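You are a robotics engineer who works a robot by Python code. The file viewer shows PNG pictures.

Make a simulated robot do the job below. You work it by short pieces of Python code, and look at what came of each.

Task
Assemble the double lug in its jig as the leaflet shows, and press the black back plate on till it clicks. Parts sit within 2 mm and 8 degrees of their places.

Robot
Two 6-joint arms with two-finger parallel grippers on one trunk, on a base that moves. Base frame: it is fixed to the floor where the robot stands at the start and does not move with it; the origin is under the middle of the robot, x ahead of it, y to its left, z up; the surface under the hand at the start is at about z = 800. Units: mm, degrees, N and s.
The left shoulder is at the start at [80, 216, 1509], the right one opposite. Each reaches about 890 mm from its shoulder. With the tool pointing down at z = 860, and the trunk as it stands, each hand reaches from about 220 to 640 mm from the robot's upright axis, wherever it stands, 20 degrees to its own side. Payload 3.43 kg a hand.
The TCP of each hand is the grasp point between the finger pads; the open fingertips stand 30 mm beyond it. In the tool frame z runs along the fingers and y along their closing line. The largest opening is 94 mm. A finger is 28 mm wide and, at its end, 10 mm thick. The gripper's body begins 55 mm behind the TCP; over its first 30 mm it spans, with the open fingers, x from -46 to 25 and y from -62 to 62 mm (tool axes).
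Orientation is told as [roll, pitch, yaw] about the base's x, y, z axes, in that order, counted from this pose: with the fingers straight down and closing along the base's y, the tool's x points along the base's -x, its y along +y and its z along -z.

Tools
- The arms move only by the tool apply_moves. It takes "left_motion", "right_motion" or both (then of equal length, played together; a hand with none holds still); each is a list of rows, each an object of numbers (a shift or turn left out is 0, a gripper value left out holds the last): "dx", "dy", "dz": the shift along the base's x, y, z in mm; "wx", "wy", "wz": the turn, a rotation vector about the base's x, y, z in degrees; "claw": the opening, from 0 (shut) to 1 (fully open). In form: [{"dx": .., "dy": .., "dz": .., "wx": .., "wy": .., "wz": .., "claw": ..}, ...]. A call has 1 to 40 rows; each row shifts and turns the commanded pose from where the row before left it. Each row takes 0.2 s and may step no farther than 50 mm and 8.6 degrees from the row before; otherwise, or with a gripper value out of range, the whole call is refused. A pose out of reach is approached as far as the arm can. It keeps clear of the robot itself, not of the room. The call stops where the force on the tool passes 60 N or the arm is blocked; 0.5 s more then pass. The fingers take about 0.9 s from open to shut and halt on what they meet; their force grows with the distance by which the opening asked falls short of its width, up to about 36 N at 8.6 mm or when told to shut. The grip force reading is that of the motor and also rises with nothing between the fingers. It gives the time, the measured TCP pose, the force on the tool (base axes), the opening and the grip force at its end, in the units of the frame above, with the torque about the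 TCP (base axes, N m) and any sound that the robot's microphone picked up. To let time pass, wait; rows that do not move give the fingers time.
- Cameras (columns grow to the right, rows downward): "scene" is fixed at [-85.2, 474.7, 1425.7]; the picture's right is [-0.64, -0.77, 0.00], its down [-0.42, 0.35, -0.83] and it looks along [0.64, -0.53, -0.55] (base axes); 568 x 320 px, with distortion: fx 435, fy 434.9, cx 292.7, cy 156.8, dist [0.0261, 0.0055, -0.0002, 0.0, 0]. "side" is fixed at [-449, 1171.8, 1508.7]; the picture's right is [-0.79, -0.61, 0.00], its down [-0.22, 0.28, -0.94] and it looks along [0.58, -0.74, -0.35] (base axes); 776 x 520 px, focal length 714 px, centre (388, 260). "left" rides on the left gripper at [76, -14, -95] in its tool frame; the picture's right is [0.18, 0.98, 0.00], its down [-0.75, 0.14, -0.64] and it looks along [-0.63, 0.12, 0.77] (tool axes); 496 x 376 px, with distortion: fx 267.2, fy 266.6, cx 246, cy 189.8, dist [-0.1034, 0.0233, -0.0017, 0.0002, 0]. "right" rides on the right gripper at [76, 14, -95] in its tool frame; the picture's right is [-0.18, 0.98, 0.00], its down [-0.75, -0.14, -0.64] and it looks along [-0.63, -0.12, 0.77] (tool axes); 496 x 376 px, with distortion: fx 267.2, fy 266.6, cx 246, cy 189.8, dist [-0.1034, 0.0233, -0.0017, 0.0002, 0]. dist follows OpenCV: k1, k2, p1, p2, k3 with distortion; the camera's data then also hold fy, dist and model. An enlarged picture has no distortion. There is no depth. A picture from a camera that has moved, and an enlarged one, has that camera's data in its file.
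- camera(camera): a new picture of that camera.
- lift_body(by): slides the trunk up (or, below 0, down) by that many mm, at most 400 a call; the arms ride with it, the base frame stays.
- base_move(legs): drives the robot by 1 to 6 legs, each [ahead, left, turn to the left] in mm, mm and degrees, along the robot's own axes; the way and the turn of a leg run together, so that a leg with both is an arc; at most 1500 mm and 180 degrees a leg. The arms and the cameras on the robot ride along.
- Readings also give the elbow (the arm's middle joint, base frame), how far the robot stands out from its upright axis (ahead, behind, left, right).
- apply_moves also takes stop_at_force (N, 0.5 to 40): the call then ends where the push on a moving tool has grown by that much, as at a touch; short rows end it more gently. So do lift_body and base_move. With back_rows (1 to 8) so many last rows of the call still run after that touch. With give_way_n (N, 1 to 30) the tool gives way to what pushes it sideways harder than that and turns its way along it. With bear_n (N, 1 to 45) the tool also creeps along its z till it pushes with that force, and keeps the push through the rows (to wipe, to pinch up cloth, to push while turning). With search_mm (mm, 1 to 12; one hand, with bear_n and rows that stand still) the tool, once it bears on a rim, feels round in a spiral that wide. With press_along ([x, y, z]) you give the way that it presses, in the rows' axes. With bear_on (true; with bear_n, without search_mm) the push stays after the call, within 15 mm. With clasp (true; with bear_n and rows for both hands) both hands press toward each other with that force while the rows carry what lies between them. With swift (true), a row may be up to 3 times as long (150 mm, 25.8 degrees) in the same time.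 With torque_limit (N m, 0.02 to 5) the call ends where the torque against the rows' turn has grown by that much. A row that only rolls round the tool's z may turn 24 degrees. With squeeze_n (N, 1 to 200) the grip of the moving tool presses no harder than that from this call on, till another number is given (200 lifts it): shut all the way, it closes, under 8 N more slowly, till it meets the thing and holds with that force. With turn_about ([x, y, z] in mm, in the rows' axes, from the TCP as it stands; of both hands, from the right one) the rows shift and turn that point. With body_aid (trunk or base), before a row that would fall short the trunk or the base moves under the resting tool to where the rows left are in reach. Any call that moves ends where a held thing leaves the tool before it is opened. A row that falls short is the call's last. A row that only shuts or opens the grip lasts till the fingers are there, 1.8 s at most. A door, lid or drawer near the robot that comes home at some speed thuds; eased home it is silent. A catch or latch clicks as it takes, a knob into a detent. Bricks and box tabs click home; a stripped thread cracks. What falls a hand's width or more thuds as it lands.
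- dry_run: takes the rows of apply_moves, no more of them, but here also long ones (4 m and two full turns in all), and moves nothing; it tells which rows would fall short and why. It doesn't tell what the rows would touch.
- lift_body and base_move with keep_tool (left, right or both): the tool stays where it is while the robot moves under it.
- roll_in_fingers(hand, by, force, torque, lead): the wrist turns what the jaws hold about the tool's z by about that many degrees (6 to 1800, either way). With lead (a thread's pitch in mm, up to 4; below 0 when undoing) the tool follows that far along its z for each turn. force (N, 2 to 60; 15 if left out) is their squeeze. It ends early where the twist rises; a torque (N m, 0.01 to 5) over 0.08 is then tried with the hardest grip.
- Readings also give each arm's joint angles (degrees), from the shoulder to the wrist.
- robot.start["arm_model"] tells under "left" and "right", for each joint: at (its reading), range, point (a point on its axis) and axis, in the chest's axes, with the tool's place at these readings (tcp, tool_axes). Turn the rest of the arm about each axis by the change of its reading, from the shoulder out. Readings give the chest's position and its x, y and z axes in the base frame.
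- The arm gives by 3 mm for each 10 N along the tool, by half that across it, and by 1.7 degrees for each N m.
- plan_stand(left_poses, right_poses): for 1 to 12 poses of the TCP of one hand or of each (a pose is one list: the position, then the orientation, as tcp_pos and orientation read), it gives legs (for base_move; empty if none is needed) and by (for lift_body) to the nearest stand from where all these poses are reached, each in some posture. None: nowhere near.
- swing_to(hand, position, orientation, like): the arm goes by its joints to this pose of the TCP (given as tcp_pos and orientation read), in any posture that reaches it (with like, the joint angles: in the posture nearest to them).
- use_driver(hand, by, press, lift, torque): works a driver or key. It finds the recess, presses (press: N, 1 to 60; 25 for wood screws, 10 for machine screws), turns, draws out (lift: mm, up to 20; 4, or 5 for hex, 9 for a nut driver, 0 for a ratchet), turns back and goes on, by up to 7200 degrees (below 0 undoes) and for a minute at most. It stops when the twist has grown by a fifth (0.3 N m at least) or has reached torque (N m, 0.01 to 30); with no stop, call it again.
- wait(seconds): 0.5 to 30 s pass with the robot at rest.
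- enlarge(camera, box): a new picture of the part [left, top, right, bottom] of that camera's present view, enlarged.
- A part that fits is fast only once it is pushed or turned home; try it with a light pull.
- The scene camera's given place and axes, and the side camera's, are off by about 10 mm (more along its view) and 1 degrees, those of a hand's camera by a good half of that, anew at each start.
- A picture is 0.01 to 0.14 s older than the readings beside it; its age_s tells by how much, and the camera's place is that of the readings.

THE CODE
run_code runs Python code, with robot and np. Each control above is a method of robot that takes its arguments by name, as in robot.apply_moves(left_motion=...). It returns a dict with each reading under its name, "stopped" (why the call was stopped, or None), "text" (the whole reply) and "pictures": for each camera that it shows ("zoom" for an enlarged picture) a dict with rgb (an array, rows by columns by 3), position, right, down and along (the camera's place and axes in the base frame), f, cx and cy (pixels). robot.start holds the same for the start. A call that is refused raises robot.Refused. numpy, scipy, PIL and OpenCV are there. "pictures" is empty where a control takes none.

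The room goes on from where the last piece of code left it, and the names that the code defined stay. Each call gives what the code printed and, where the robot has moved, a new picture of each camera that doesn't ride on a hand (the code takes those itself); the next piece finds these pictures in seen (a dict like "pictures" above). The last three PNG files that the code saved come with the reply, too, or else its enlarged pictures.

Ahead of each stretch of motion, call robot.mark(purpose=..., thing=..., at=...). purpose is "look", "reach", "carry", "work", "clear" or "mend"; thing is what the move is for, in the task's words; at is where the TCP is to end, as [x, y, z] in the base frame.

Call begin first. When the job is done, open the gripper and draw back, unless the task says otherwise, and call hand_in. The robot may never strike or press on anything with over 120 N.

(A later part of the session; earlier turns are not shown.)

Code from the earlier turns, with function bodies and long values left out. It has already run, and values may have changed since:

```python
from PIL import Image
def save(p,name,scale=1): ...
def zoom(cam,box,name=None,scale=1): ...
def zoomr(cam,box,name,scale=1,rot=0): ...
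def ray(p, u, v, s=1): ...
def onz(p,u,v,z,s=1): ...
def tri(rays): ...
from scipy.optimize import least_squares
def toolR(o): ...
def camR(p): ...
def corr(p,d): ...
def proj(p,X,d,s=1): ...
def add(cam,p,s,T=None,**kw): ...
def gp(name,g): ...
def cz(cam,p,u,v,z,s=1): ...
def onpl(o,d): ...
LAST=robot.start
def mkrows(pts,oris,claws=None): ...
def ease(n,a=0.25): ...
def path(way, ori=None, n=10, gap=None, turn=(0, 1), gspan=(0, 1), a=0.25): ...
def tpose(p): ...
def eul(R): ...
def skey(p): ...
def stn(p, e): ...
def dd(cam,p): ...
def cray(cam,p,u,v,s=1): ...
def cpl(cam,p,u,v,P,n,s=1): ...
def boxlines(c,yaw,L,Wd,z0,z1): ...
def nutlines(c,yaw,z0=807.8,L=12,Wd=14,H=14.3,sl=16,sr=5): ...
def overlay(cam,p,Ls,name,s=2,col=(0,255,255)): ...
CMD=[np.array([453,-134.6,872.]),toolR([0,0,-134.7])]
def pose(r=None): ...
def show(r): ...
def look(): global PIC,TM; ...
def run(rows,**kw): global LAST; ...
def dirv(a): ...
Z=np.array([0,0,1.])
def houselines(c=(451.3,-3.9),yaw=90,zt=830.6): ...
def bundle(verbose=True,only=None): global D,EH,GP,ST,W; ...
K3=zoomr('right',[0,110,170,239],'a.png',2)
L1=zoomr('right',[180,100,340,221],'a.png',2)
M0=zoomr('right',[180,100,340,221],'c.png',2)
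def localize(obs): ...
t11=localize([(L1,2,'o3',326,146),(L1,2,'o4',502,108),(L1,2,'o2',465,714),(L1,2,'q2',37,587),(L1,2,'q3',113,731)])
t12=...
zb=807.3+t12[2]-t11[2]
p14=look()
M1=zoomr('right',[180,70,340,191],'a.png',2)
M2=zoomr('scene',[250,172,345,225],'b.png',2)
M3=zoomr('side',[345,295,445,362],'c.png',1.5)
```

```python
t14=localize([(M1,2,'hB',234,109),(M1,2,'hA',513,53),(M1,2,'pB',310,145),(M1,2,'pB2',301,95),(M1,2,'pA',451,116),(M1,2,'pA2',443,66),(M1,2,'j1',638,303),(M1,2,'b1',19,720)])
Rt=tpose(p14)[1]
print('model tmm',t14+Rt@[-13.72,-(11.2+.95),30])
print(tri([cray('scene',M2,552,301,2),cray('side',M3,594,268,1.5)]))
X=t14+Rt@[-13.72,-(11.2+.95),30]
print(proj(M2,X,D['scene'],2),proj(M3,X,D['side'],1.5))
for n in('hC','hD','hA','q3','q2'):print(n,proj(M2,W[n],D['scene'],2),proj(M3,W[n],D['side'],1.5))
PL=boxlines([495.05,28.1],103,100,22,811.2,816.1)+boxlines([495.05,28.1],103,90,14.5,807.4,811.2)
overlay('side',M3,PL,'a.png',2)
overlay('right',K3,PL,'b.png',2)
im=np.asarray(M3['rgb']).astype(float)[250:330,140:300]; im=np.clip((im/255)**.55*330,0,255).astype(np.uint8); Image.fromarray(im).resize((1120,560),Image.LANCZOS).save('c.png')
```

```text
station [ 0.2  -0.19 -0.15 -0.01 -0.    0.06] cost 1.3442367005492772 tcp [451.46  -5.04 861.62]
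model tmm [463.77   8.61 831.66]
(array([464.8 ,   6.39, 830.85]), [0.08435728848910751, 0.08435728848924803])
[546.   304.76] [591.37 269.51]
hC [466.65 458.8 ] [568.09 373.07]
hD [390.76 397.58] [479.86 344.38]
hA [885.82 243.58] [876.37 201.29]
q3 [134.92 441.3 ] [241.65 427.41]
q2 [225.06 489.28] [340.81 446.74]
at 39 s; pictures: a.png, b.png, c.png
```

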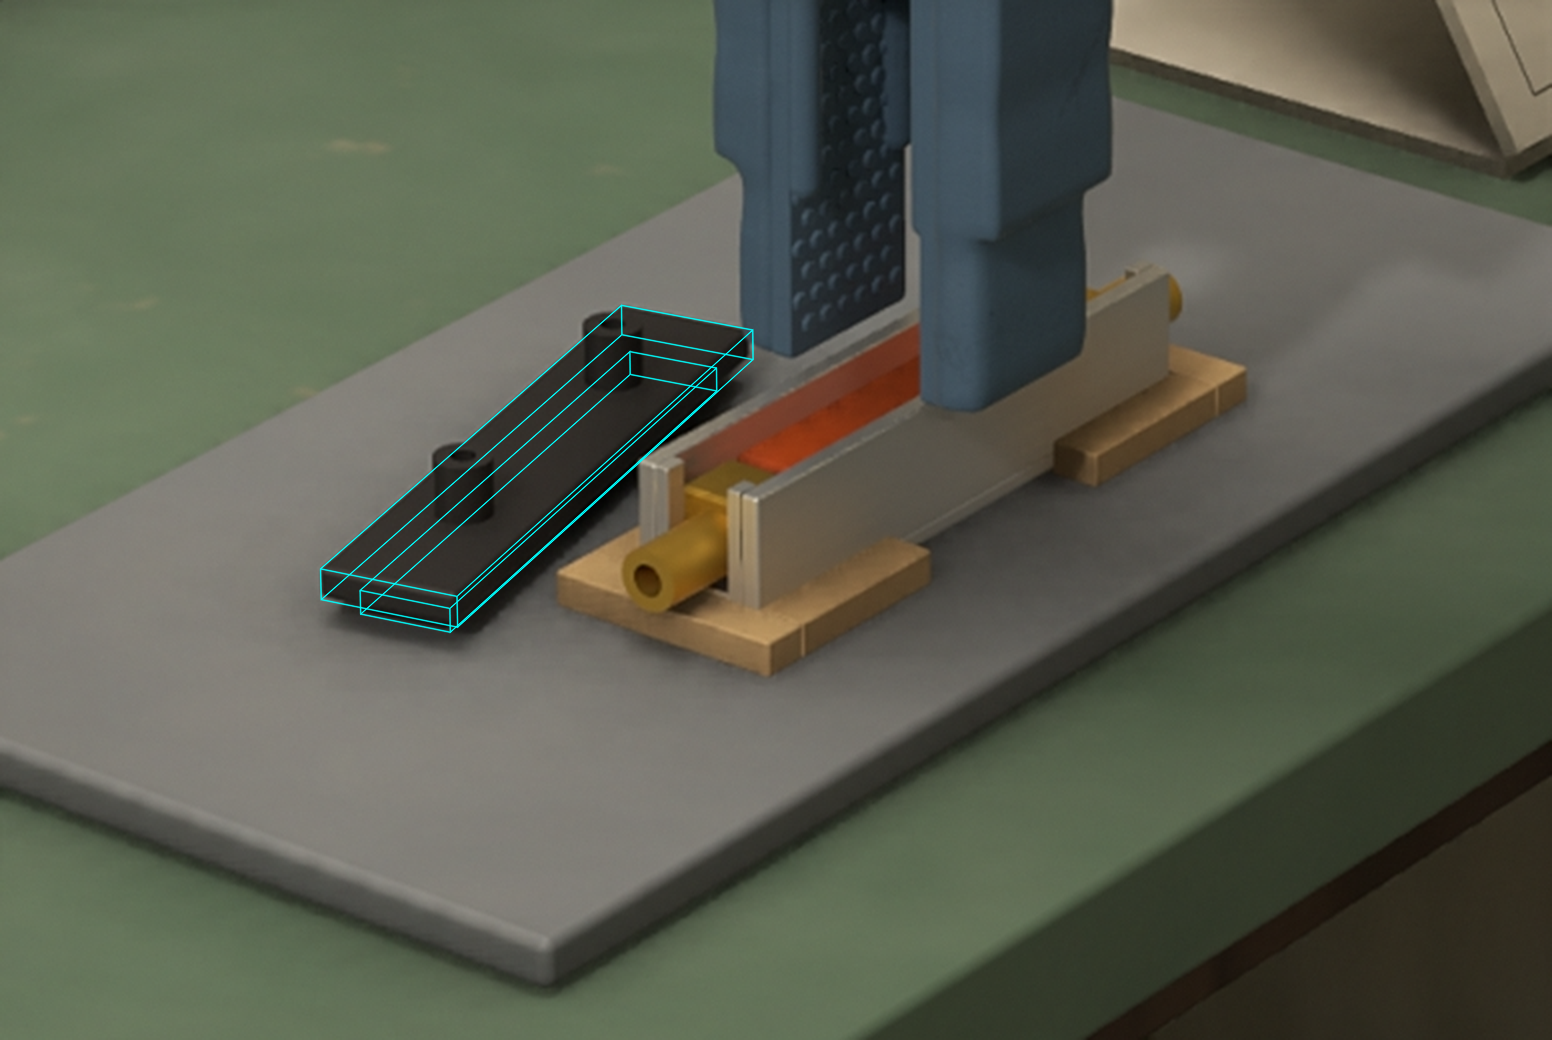

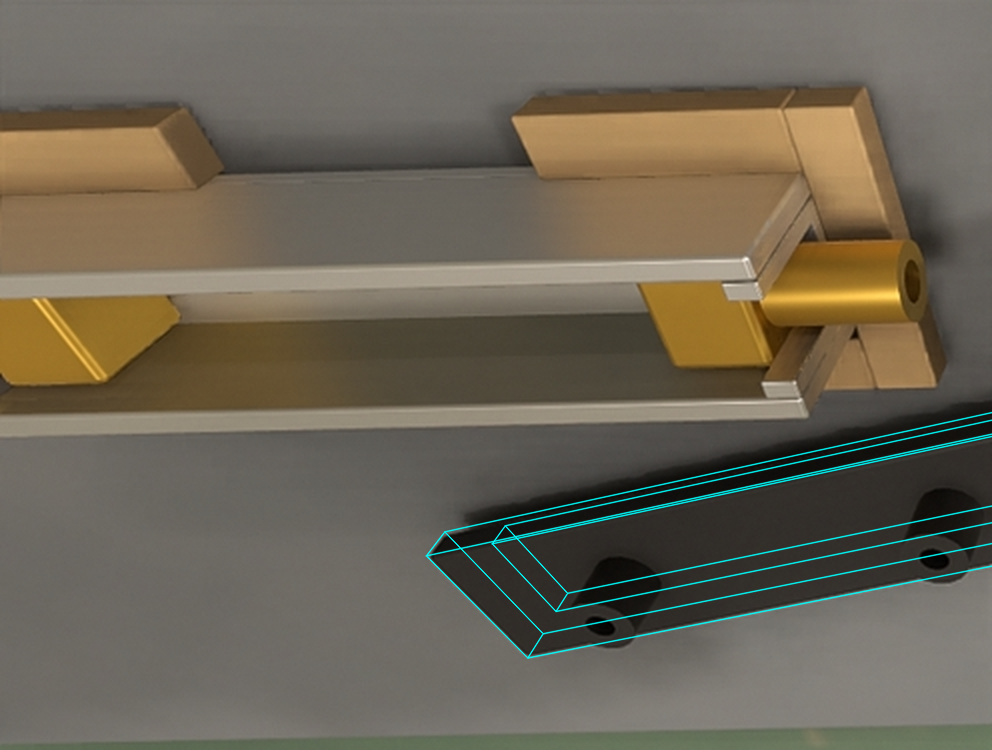

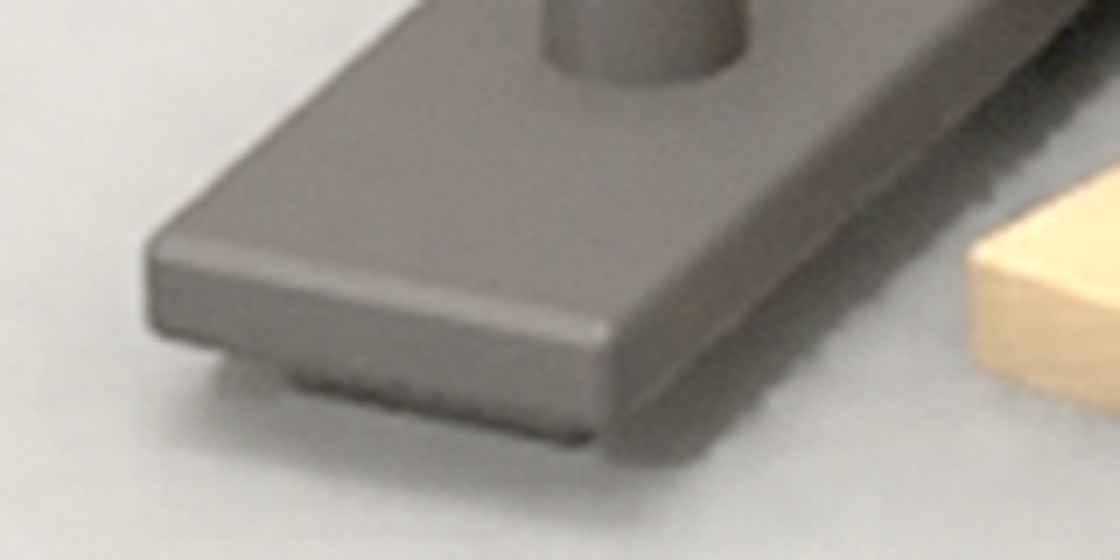

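```python
gP=np.array([495.05,28.1,843.4])-12*dirv(103)+0.4*dirv(13)
gPc=gP+[.6,.1,.9]
robot.mark(purpose='reach',thing='black back plate',at=gP.tolist())
p0=CMD[0].copy()
run(path([p0+12*Z,p0+16*Z,gPc+34*Z,gPc+24*Z,gPc+9*Z],[0,0,103.1],n=9,gap=27,gspan=(0,.05),turn=(.1,.8),a=.35))
```

```text
{'stopped': None, 'time': 40.8, 'tcp_pos': [497.0, 16.9, 852.9], 'orientation': [0.1, 0.0, 103.1], 'ft_force': [0.2, -0.7, -0.2], 'wrist_torque': [-0.03, 0.02, -0.03], 'finger_gap': 27.1, 'grip_force': 0.1, 'joint angles': [-29.1, 25.8, 0.0, 44.8, 0.0, -70.7, -74.1]}
["right joints allow a turn about the tool's z of: [240.0, -90.0]"]
at 41 s; pictures: scene, side
```

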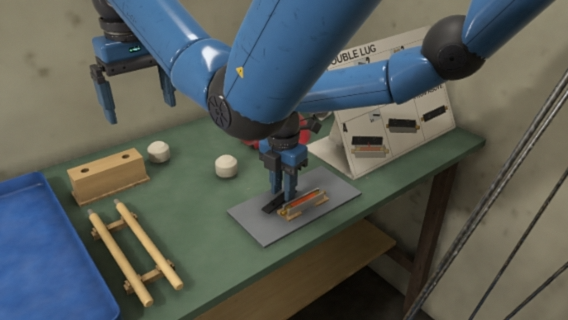

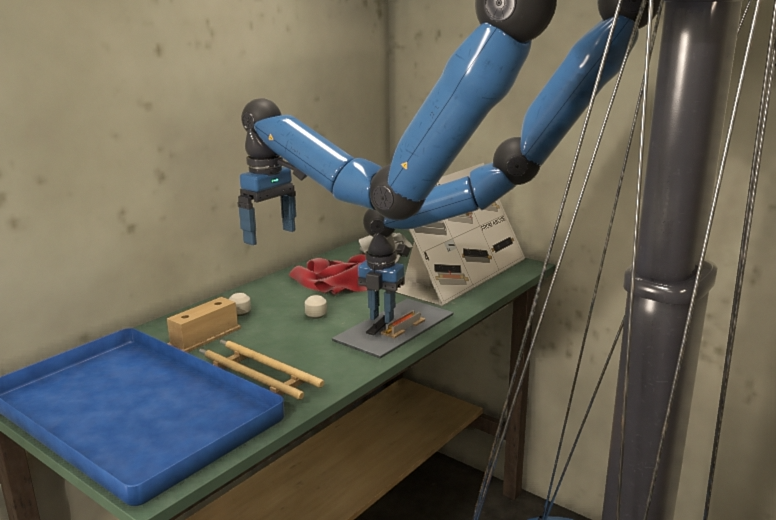

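```python
p15=look()
N1=zoomr('right',[170,75,400,249],'a.png',2)
N2=zoomr('scene',[250,172,345,225],'b.png',2)
N3=zoomr('right',[300,30,450,210],'c.png',2)
```

```text
meas [496.61  16.32 851.04] [  0.01   0.04 103.12] cmd [498.74  16.6  853.3 ] [  0.    0.  103.1]
at 41 s; pictures: a.png, b.png, c.png
```

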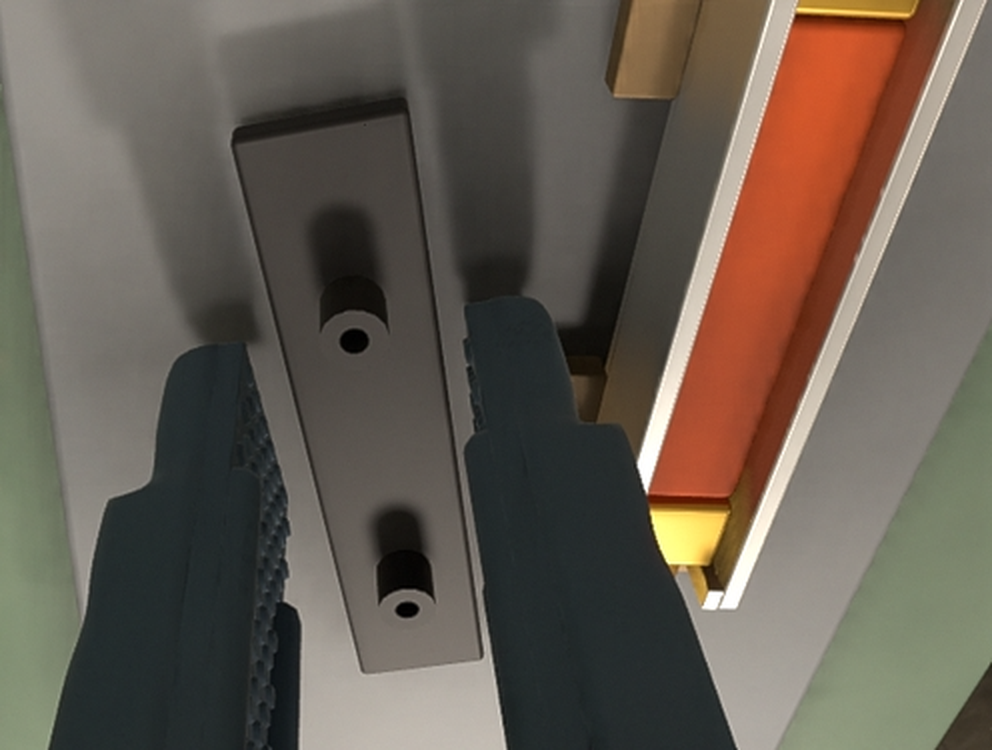

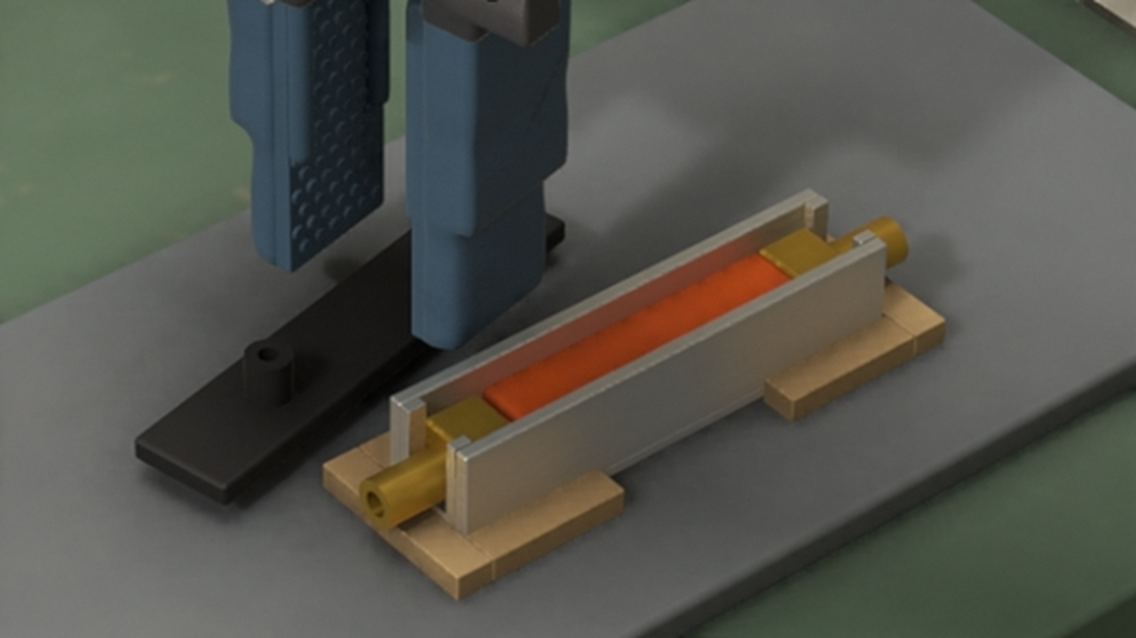

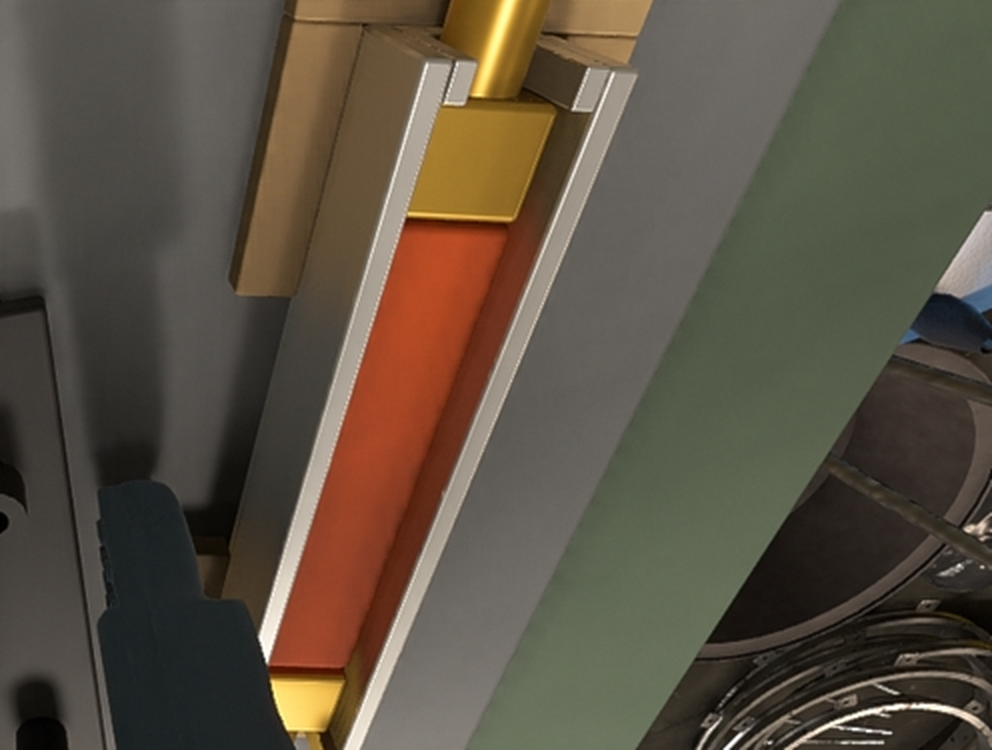

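```python
t15=localize([(N1,2,'b1',354,341),(N1,2,'b2',407,609),(N1,2,'q4',231,145),(N1,2,'q1',408,110),(N1,2,'q2',483,659),(N1,2,'q3',361,674),(N1,2,'hC',736,608),(N3,2,'hA',639,70),(N3,2,'hB',426,59)])
d=gP-t15; print(d)
assert np.abs(d[:2]).max()<2.5 and -11<d[2]<-7
d[:2]*=.7
run(path([CMD[0]+[d[0],d[1],-3],CMD[0]+d],n=3,a=.4),stop_at_force=4)
if not LAST['stopped']:
    run([dict(claw=0.0)],squeeze_n=30)
p16=look()
N1=zoomr('right',[170,75,400,249],'a.png',2)
N2=zoomr('scene',[250,172,345,225],'b.png',2)
N3=zoomr('right',[300,30,450,210],'c.png',2)
```

```text
station [ 1.28 -0.01  1.17  0.06  0.05 -0.01] cost 9.921192871760779 tcp [497.89  16.31 852.21]
[ 0.25  0.19 -8.81]
{'stopped': None, 'time': 41.7, 'tcp_pos': [499.4, 16.2, 843.7], 'orientation': [0.0, 0.0, 103.1], 'ft_force': [-0.6, 0.2, -0.8], 'wrist_torque': [-0.02, 0.02, 0.03], 'finger_gap': 27.1, 'grip_force': 0.1, 'joint angles': [-29.0, 27.2, 0.0, 40.6, 0.0, -67.9, -74.1]}
["right joints allow a turn about the tool's z of: [240.0, -90.0]"]
{'stopped': None, 'time': 42.7, 'tcp_pos': [497.7, 16.1, 843.8], 'orientation': [0.0, 0.0, 103.1], 'ft_force': [-0.2, 0.7, 0.0], 'mean force': [0.1, -0.22, -0.04], 'wrist_torque': [0.01, 0.01, 0.0], 'finger_gap': 21.2, 'grip_force': 28.3, 'joint angles': [-29.1, 27.1, 0.0, 40.8, 0.0, -68.0, -74.0]}
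["right joints allow a turn about the tool's z of: [240.0, -90.0]"]
meas [497.37  16.98 842.1 ] [ -0.09   0.09 103.06] cmd [498.91  16.73 844.49] [  0.    0.  103.1]
at 43 s; pictures: scene, side, a.png, b.png, c.png
```

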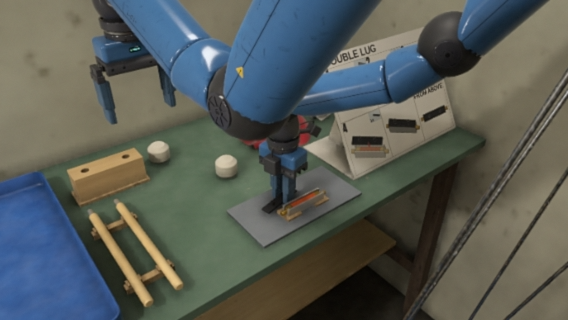

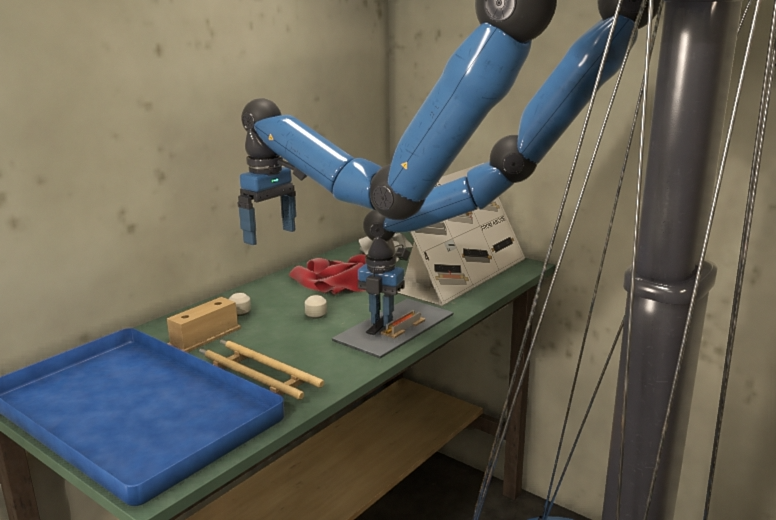

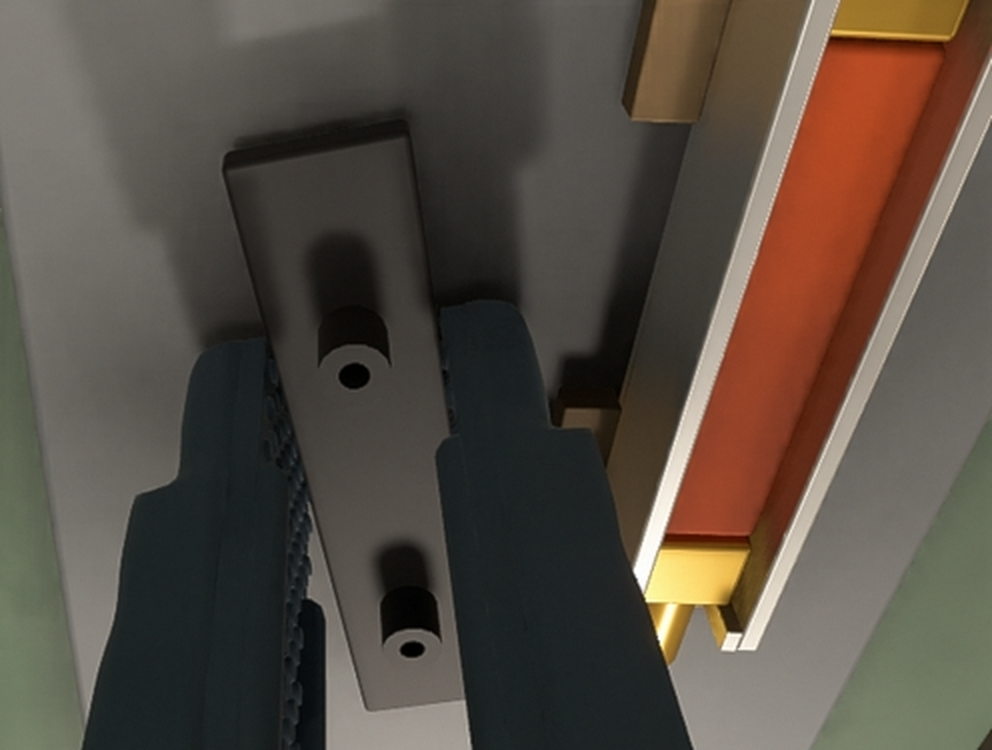

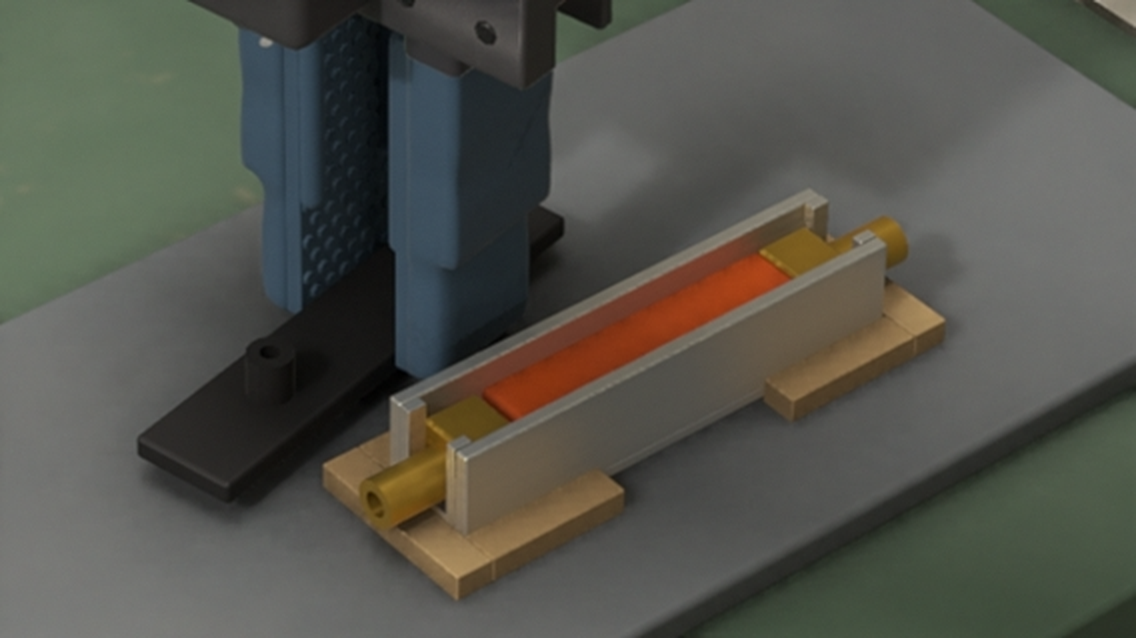

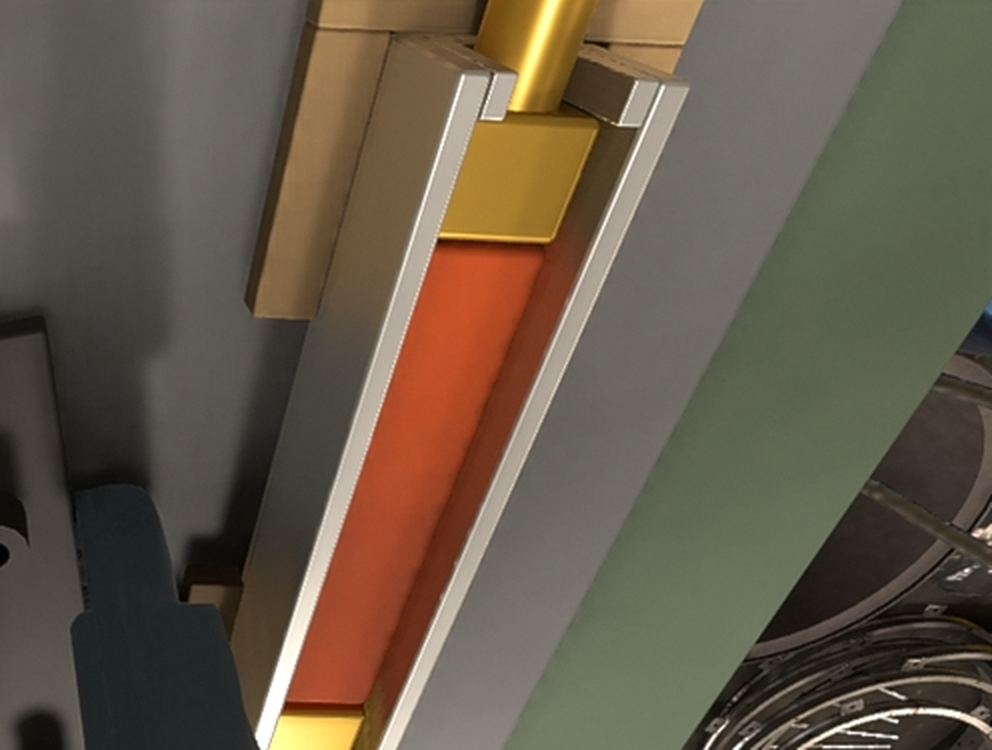

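```python
t16=localize([(N1,2,'hC',753,650),(N1,2,'pC2',722,650),(N3,2,'hA',690,83),(N3,2,'hB',463,71),(N3,2,'pB',503,121),(N3,2,'pA',617,126)])
for uv in [(354,375),(412,648)]: print(cz('right',N1,*uv,825.46,2))
N1a=N1
hP=np.array([451.8,-16.1,870.0])
robot.mark(purpose='carry',thing='black back plate',at=[451.2,-16.1,863])
p0=CMD[0].copy()
run(path([p0+25*Z,p0+40*Z,p0+45*Z,hP+12*Z,hP+6*Z,hP],[0,0,90.0],n=12,turn=(.25,.85),a=.35))
```

```text
station [ 0.69 -0.12  1.61  0.04  0.03  0.09] cost 5.606733735698167 tcp [498.06  16.86 843.72]
[501.12   3.8  825.46]
[489.47  52.26 825.46]
{'stopped': None, 'time': 45.3, 'tcp_pos': [450.1, -15.0, 869.6], 'orientation': [0.0, 0.0, 89.8], 'ft_force': [0.3, -0.2, -0.4], 'wrist_torque': [0.0, 0.0, -0.01], 'finger_gap': 21.2, 'grip_force': 27.8, 'joint angles': [-28.3, 12.2, 0.0, 68.6, 0.0, -80.7, -61.6]}
["right joints allow a turn about the tool's z of: [230.0, -110.0]"]
at 45 s; pictures: scene, side
```

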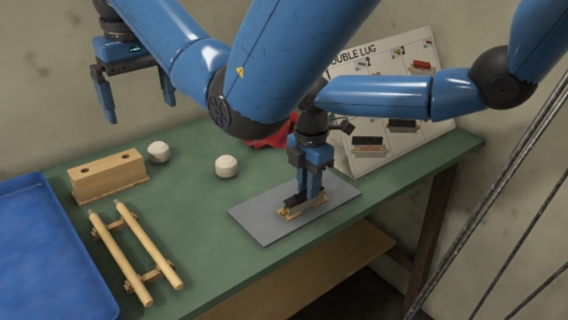

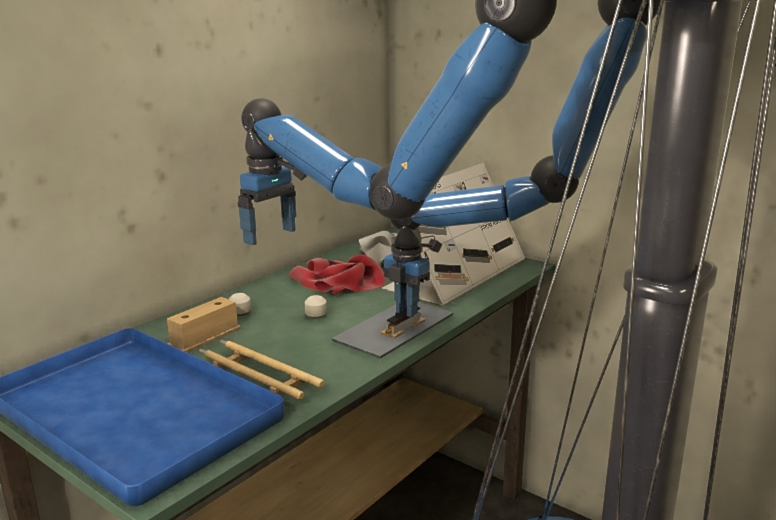

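```python
p17=look()
N1=zoomr('right',[170,75,400,249],'a.png',2)
N2=zoomr('scene',[250,172,345,225],'b.png',2)
N3=zoomr('right',[190,65,310,156],'c.png',2)
```

```text
meas [449.87 -15.86 868.62] [-0.22 -0.05 89.85] cmd [451.8 -16.1 870. ] [ 0.  0. 90.]
at 45 s; pictures: a.png, b.png, c.png
```

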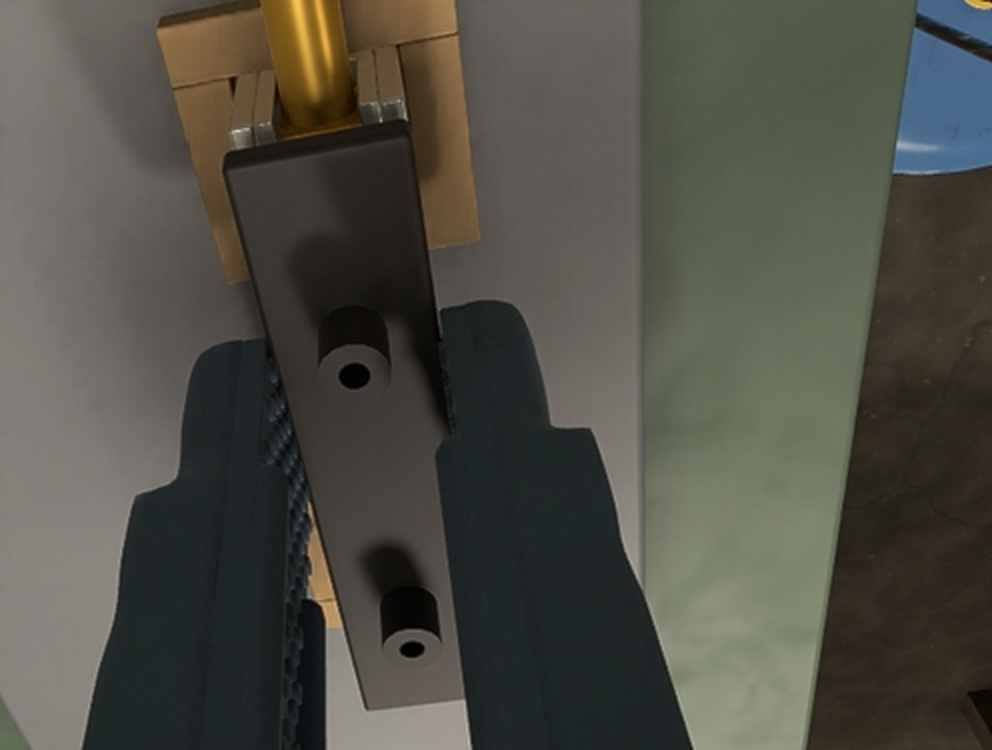

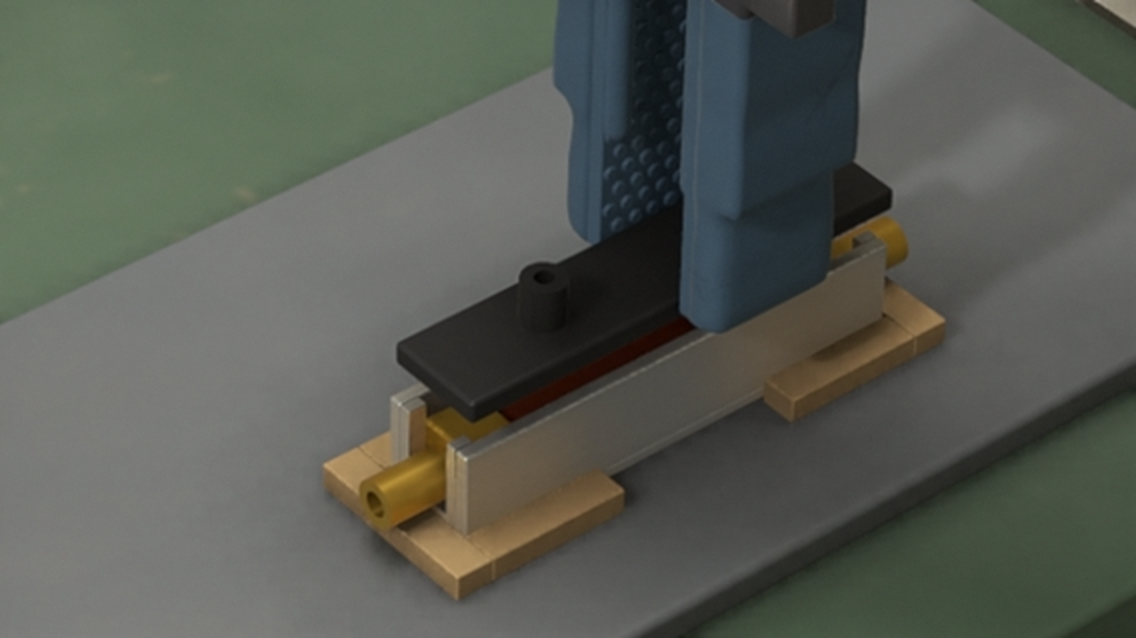

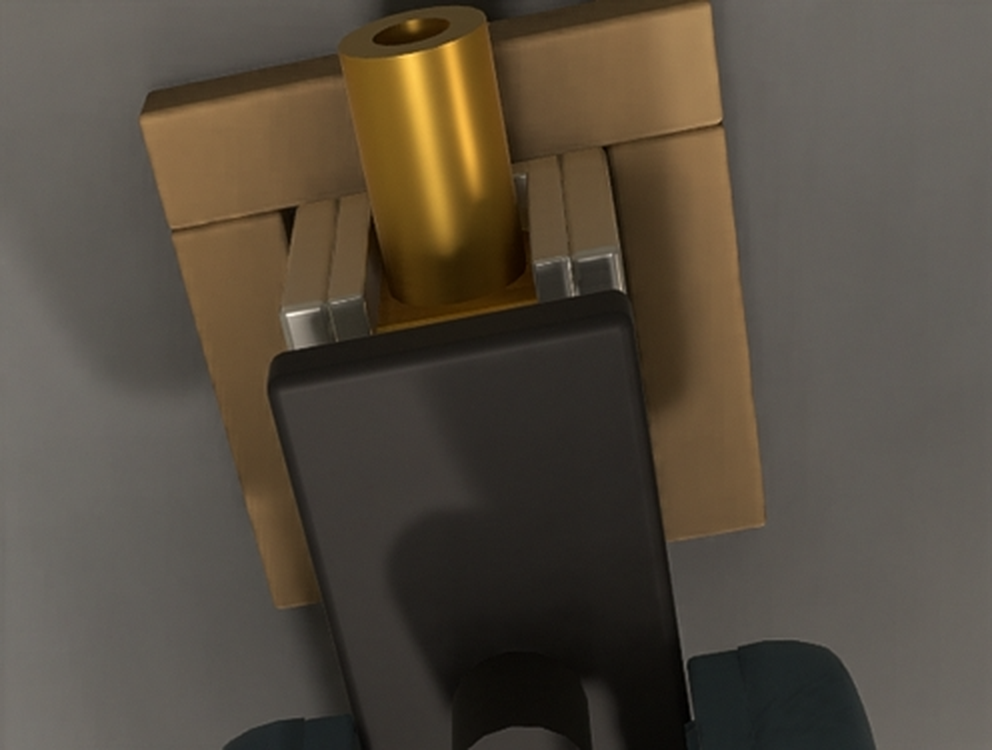

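```python
t17=localize([(N3,2,'hB',281,312),(N3,2,'hA',621,250),(N3,2,'pB2',364,297),(N3,2,'pA2',535,263),(N3,2,'jB',140,117),(N3,2,'j1',765,525),(N1,2,'jD',318,630)])
dz=t17[2]-t16[2]; print(dz)
B=np.array([cz('right',N1,*uv,825.46+dz,2) for uv in [(354,375),(412,648)]]); print(B,B.mean(0),np.degrees(np.arctan2(*(B[1]-B[0])[[1,0]])))
for uv in [(271,355),(630,288)]: print('bottom',cz('right',N3,*uv,811.3+dz,2))
for uv in [(266,389),(636,321)]: print('top',cz('right',N3,*uv,816+dz,2))
print('far',cz('right',N1,365,711,816+dz,2))
for uv in [(281,312),(621,250)]: print('housing',cz('right',N3,*uv,830.07,2))
for uv in [(397,346),(475,405),(893,190)]: print('scene',cz('scene',N2,*uv,816+dz,2))
for uv in [(391,397),(468,459),(886,243)]: print('scene housing',cz('scene',N2,*uv,830.07,2))
print(tri([cray('scene',N2,544,277,2),cray('right',N1,412,648,2)]))
```

```text
station [ 1.05 -0.11  0.54  0.03  0.04  0.18] cost 9.499722564437104 tcp [450.92 -15.97 869.16]
25.4387736959535
[[450.94 -29.37 850.9 ]
 [450.6   20.57 850.9 ]] [450.77  -4.4  850.9 ] 90.38593021727394
bottom [462.05 -53.82 836.74]
bottom [439.92 -53.9  836.74]
top [462.04 -53.7  841.44]
top [439.86 -53.75 841.44]
far [461.57  45.57 841.44]
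housing [461.88 -53.82 830.07]
housing [440.11 -53.75 830.07]
scene [461.7   44.65 841.44]
scene [440.52  43.93 841.44]
scene [441.01 -55.46 841.44]
scene housing [462.06  45.7  830.07]
scene housing [440.37  45.47 830.07]
scene housing [440.47 -54.03 830.07]
(array([450.73,  19.99, 851.6 ]), [0.22320449942429801, 0.22320449942416506])
at 45 s; pictures: none, as the robot has not moved
```

```python
run([dict(dx=.1,dy=.6,dz=-1.5,wz=-.35),dict(dz=-1.3),dict(dz=-1),dict(dz=-1),dict(dz=-1),dict(dz=-1)],stop_at_force=4)
p18=look()
N1=zoomr('side',[345,295,445,362],'a.png',1.5)
N2=zoomr('scene',[250,172,345,225],'b.png',2)
N3=zoomr('right',[190,65,310,156],'c.png',2)
```

```text
{'stopped': None, 'time': 46.8, 'tcp_pos': [449.6, -15.9, 862.6], 'orientation': [0.0, -0.1, 89.8], 'ft_force': [-0.6, -0.1, 2.9], 'wrist_torque': [0.01, 0.03, 0.01], 'finger_gap': 21.2, 'grip_force': 27.9, 'joint angles': [-28.4, 12.8, 0.0, 66.5, 0.1, -79.3, -61.6]}
["right joints allow a turn about the tool's z of: [230.0, -110.0]"]
meas [451.12 -14.53 863.31] [-0.25 -0.11 89.92] cmd [451.9 -15.5 863.2] [ 0.    0.   89.65]
at 47 s; pictures: scene, side, a.png, b.png, c.png
```

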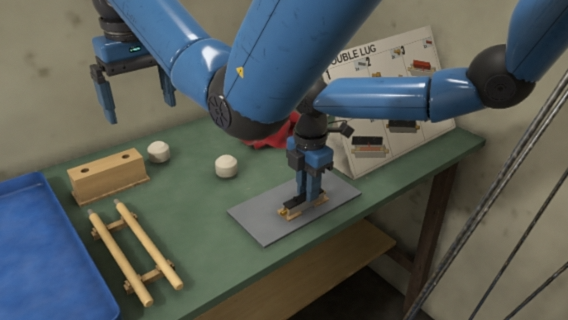

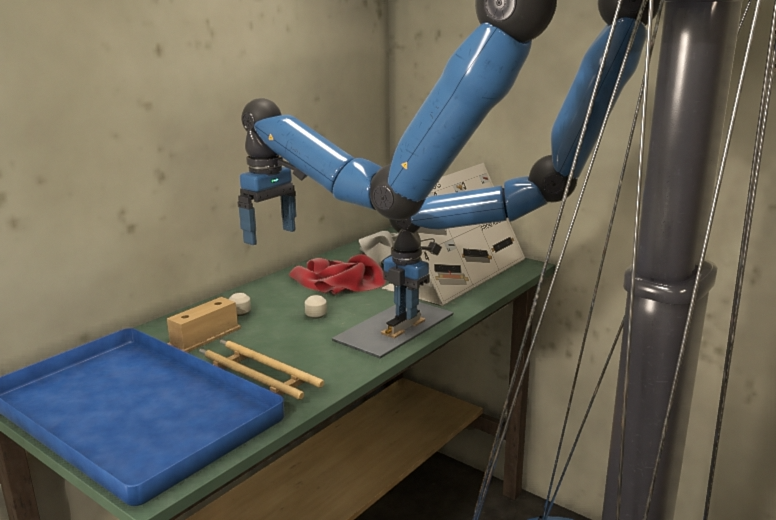

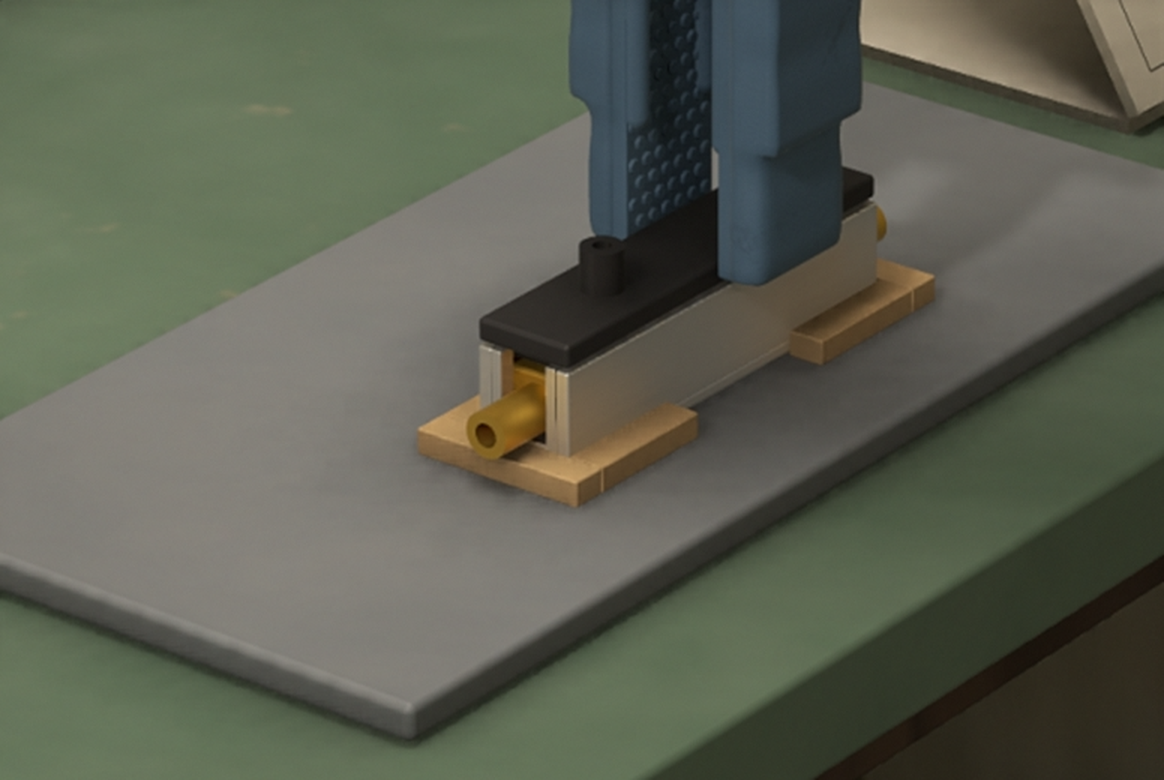

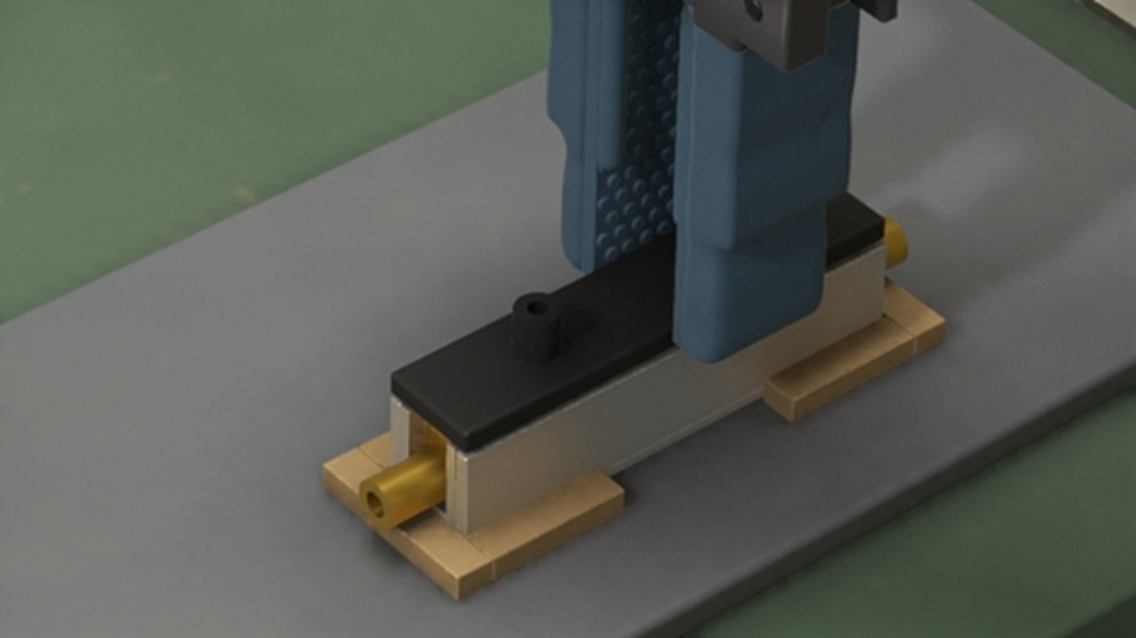

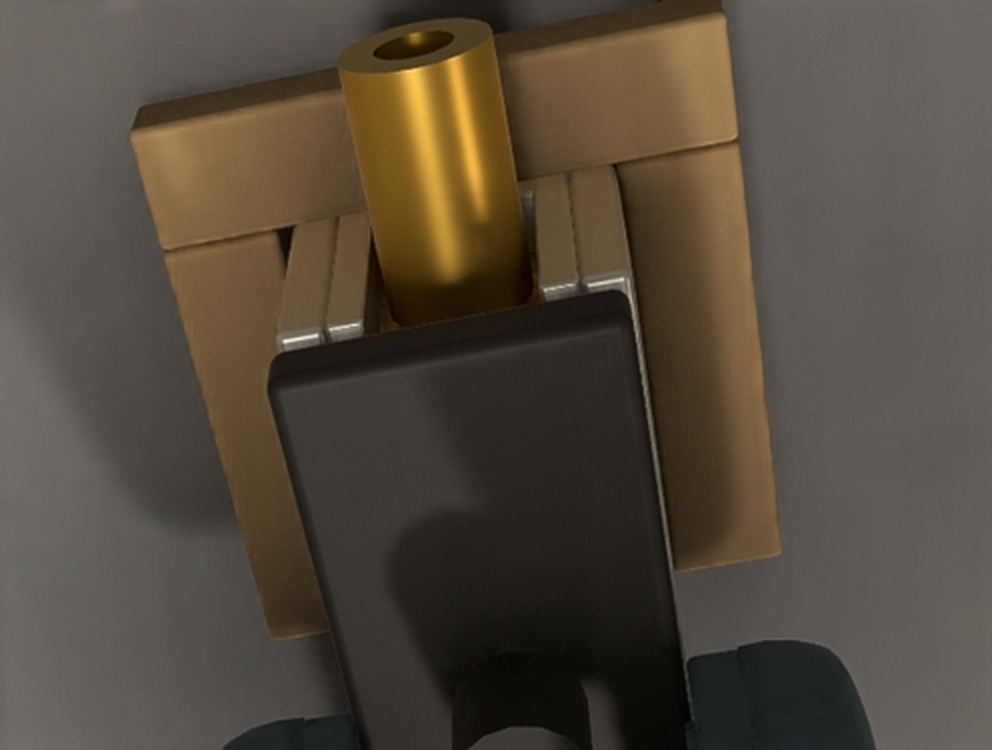

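```python
robot.mark(purpose='work',thing='black back plate',at=[451.2,-15.6,861.5])
r=run([dict(dx=-.3,dy=-.2,dz=-1)]+[dict(dz=-1.2)]*6,stop_at_force=28,squeeze_n=200)
print(r['text'])
p19=look()
N1=zoomr('side',[345,295,445,362],'a.png',1.5)
N2=zoomr('scene',[250,172,345,225],'b.png',2)
N3=zoomr('right',[190,65,310,156],'c.png',2)
```

```text
{'stopped': None, 'time': 48.4, 'tcp_pos': [449.9, -14.9, 861.2], 'orientation': [0.0, -0.2, 89.5], 'ft_force': [-2.3, -2.3, 17.6], 'wrist_torque': [-0.06, 0.15, 0.04], 'finger_gap': 21.1, 'grip_force': 35.7, 'joint angles': [-28.2, 13.1, 0.0, 65.8, 0.2, -78.8, -61.3]}
["right joints allow a turn about the tool's z of: [230.0, -110.0]", 'heard: snap']
time: 48.4
left_tcp_pos: [580.3, 260.9, 1100.9]
left_orientation: [0.0, 0.0, 0.0]
left_ft_force: [-0.8, -0.1, 1.2]
left_wrist_torque: [0.03, -0.01, -0.04]
left_finger_gap: 93.7
left_grip_force: 0.3
left_joint angles: [5.2, 27.6, 0.0, 87.3, 0.0, -115.0, -5.2]
left_elbow: [280.5, 234.3, 1205.2]
right_tcp_pos: [449.9, -14.9, 861.2]
right_orientation: [0.0, -0.2, 89.5]
right_ft_force: [-2.3, -2.3, 17.6]
right_wrist_torque: [-0.06, 0.15, 0.04]
right_finger_gap: 21.1
right_grip_force: 35.7
right_joint angles: [-28.2, 13.1, 0.0, 65.8, 0.2, -78.8, -61.3]
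right_elbow: [184.1, -159.8, 1163.2]
right joints allow a turn about the tool's z of: [230.0, -110.0]
trunk travel left (down, up): [-840.0, 0.0]
robot x, y, heading: [1.3, 0.8, 0.2]
stands out: [627.0, 332.0, 323.0, 311.0]
chest position: [-1.2, -0.8, 1508.8]
chest axes: [[1.0, -0.0001, 0.0016], [0.0001, 1.0, 0.0003], [-0.0016, -0.0003, 1.0]]
heard: snap
meas [451.24 -15.09 862.13] [-0.16 -0.22 89.42] cmd [451.6 -15.7 855. ] [ 0.    0.   89.65]
at 48 s; pictures: scene, side, a.png, b.png, c.png
```

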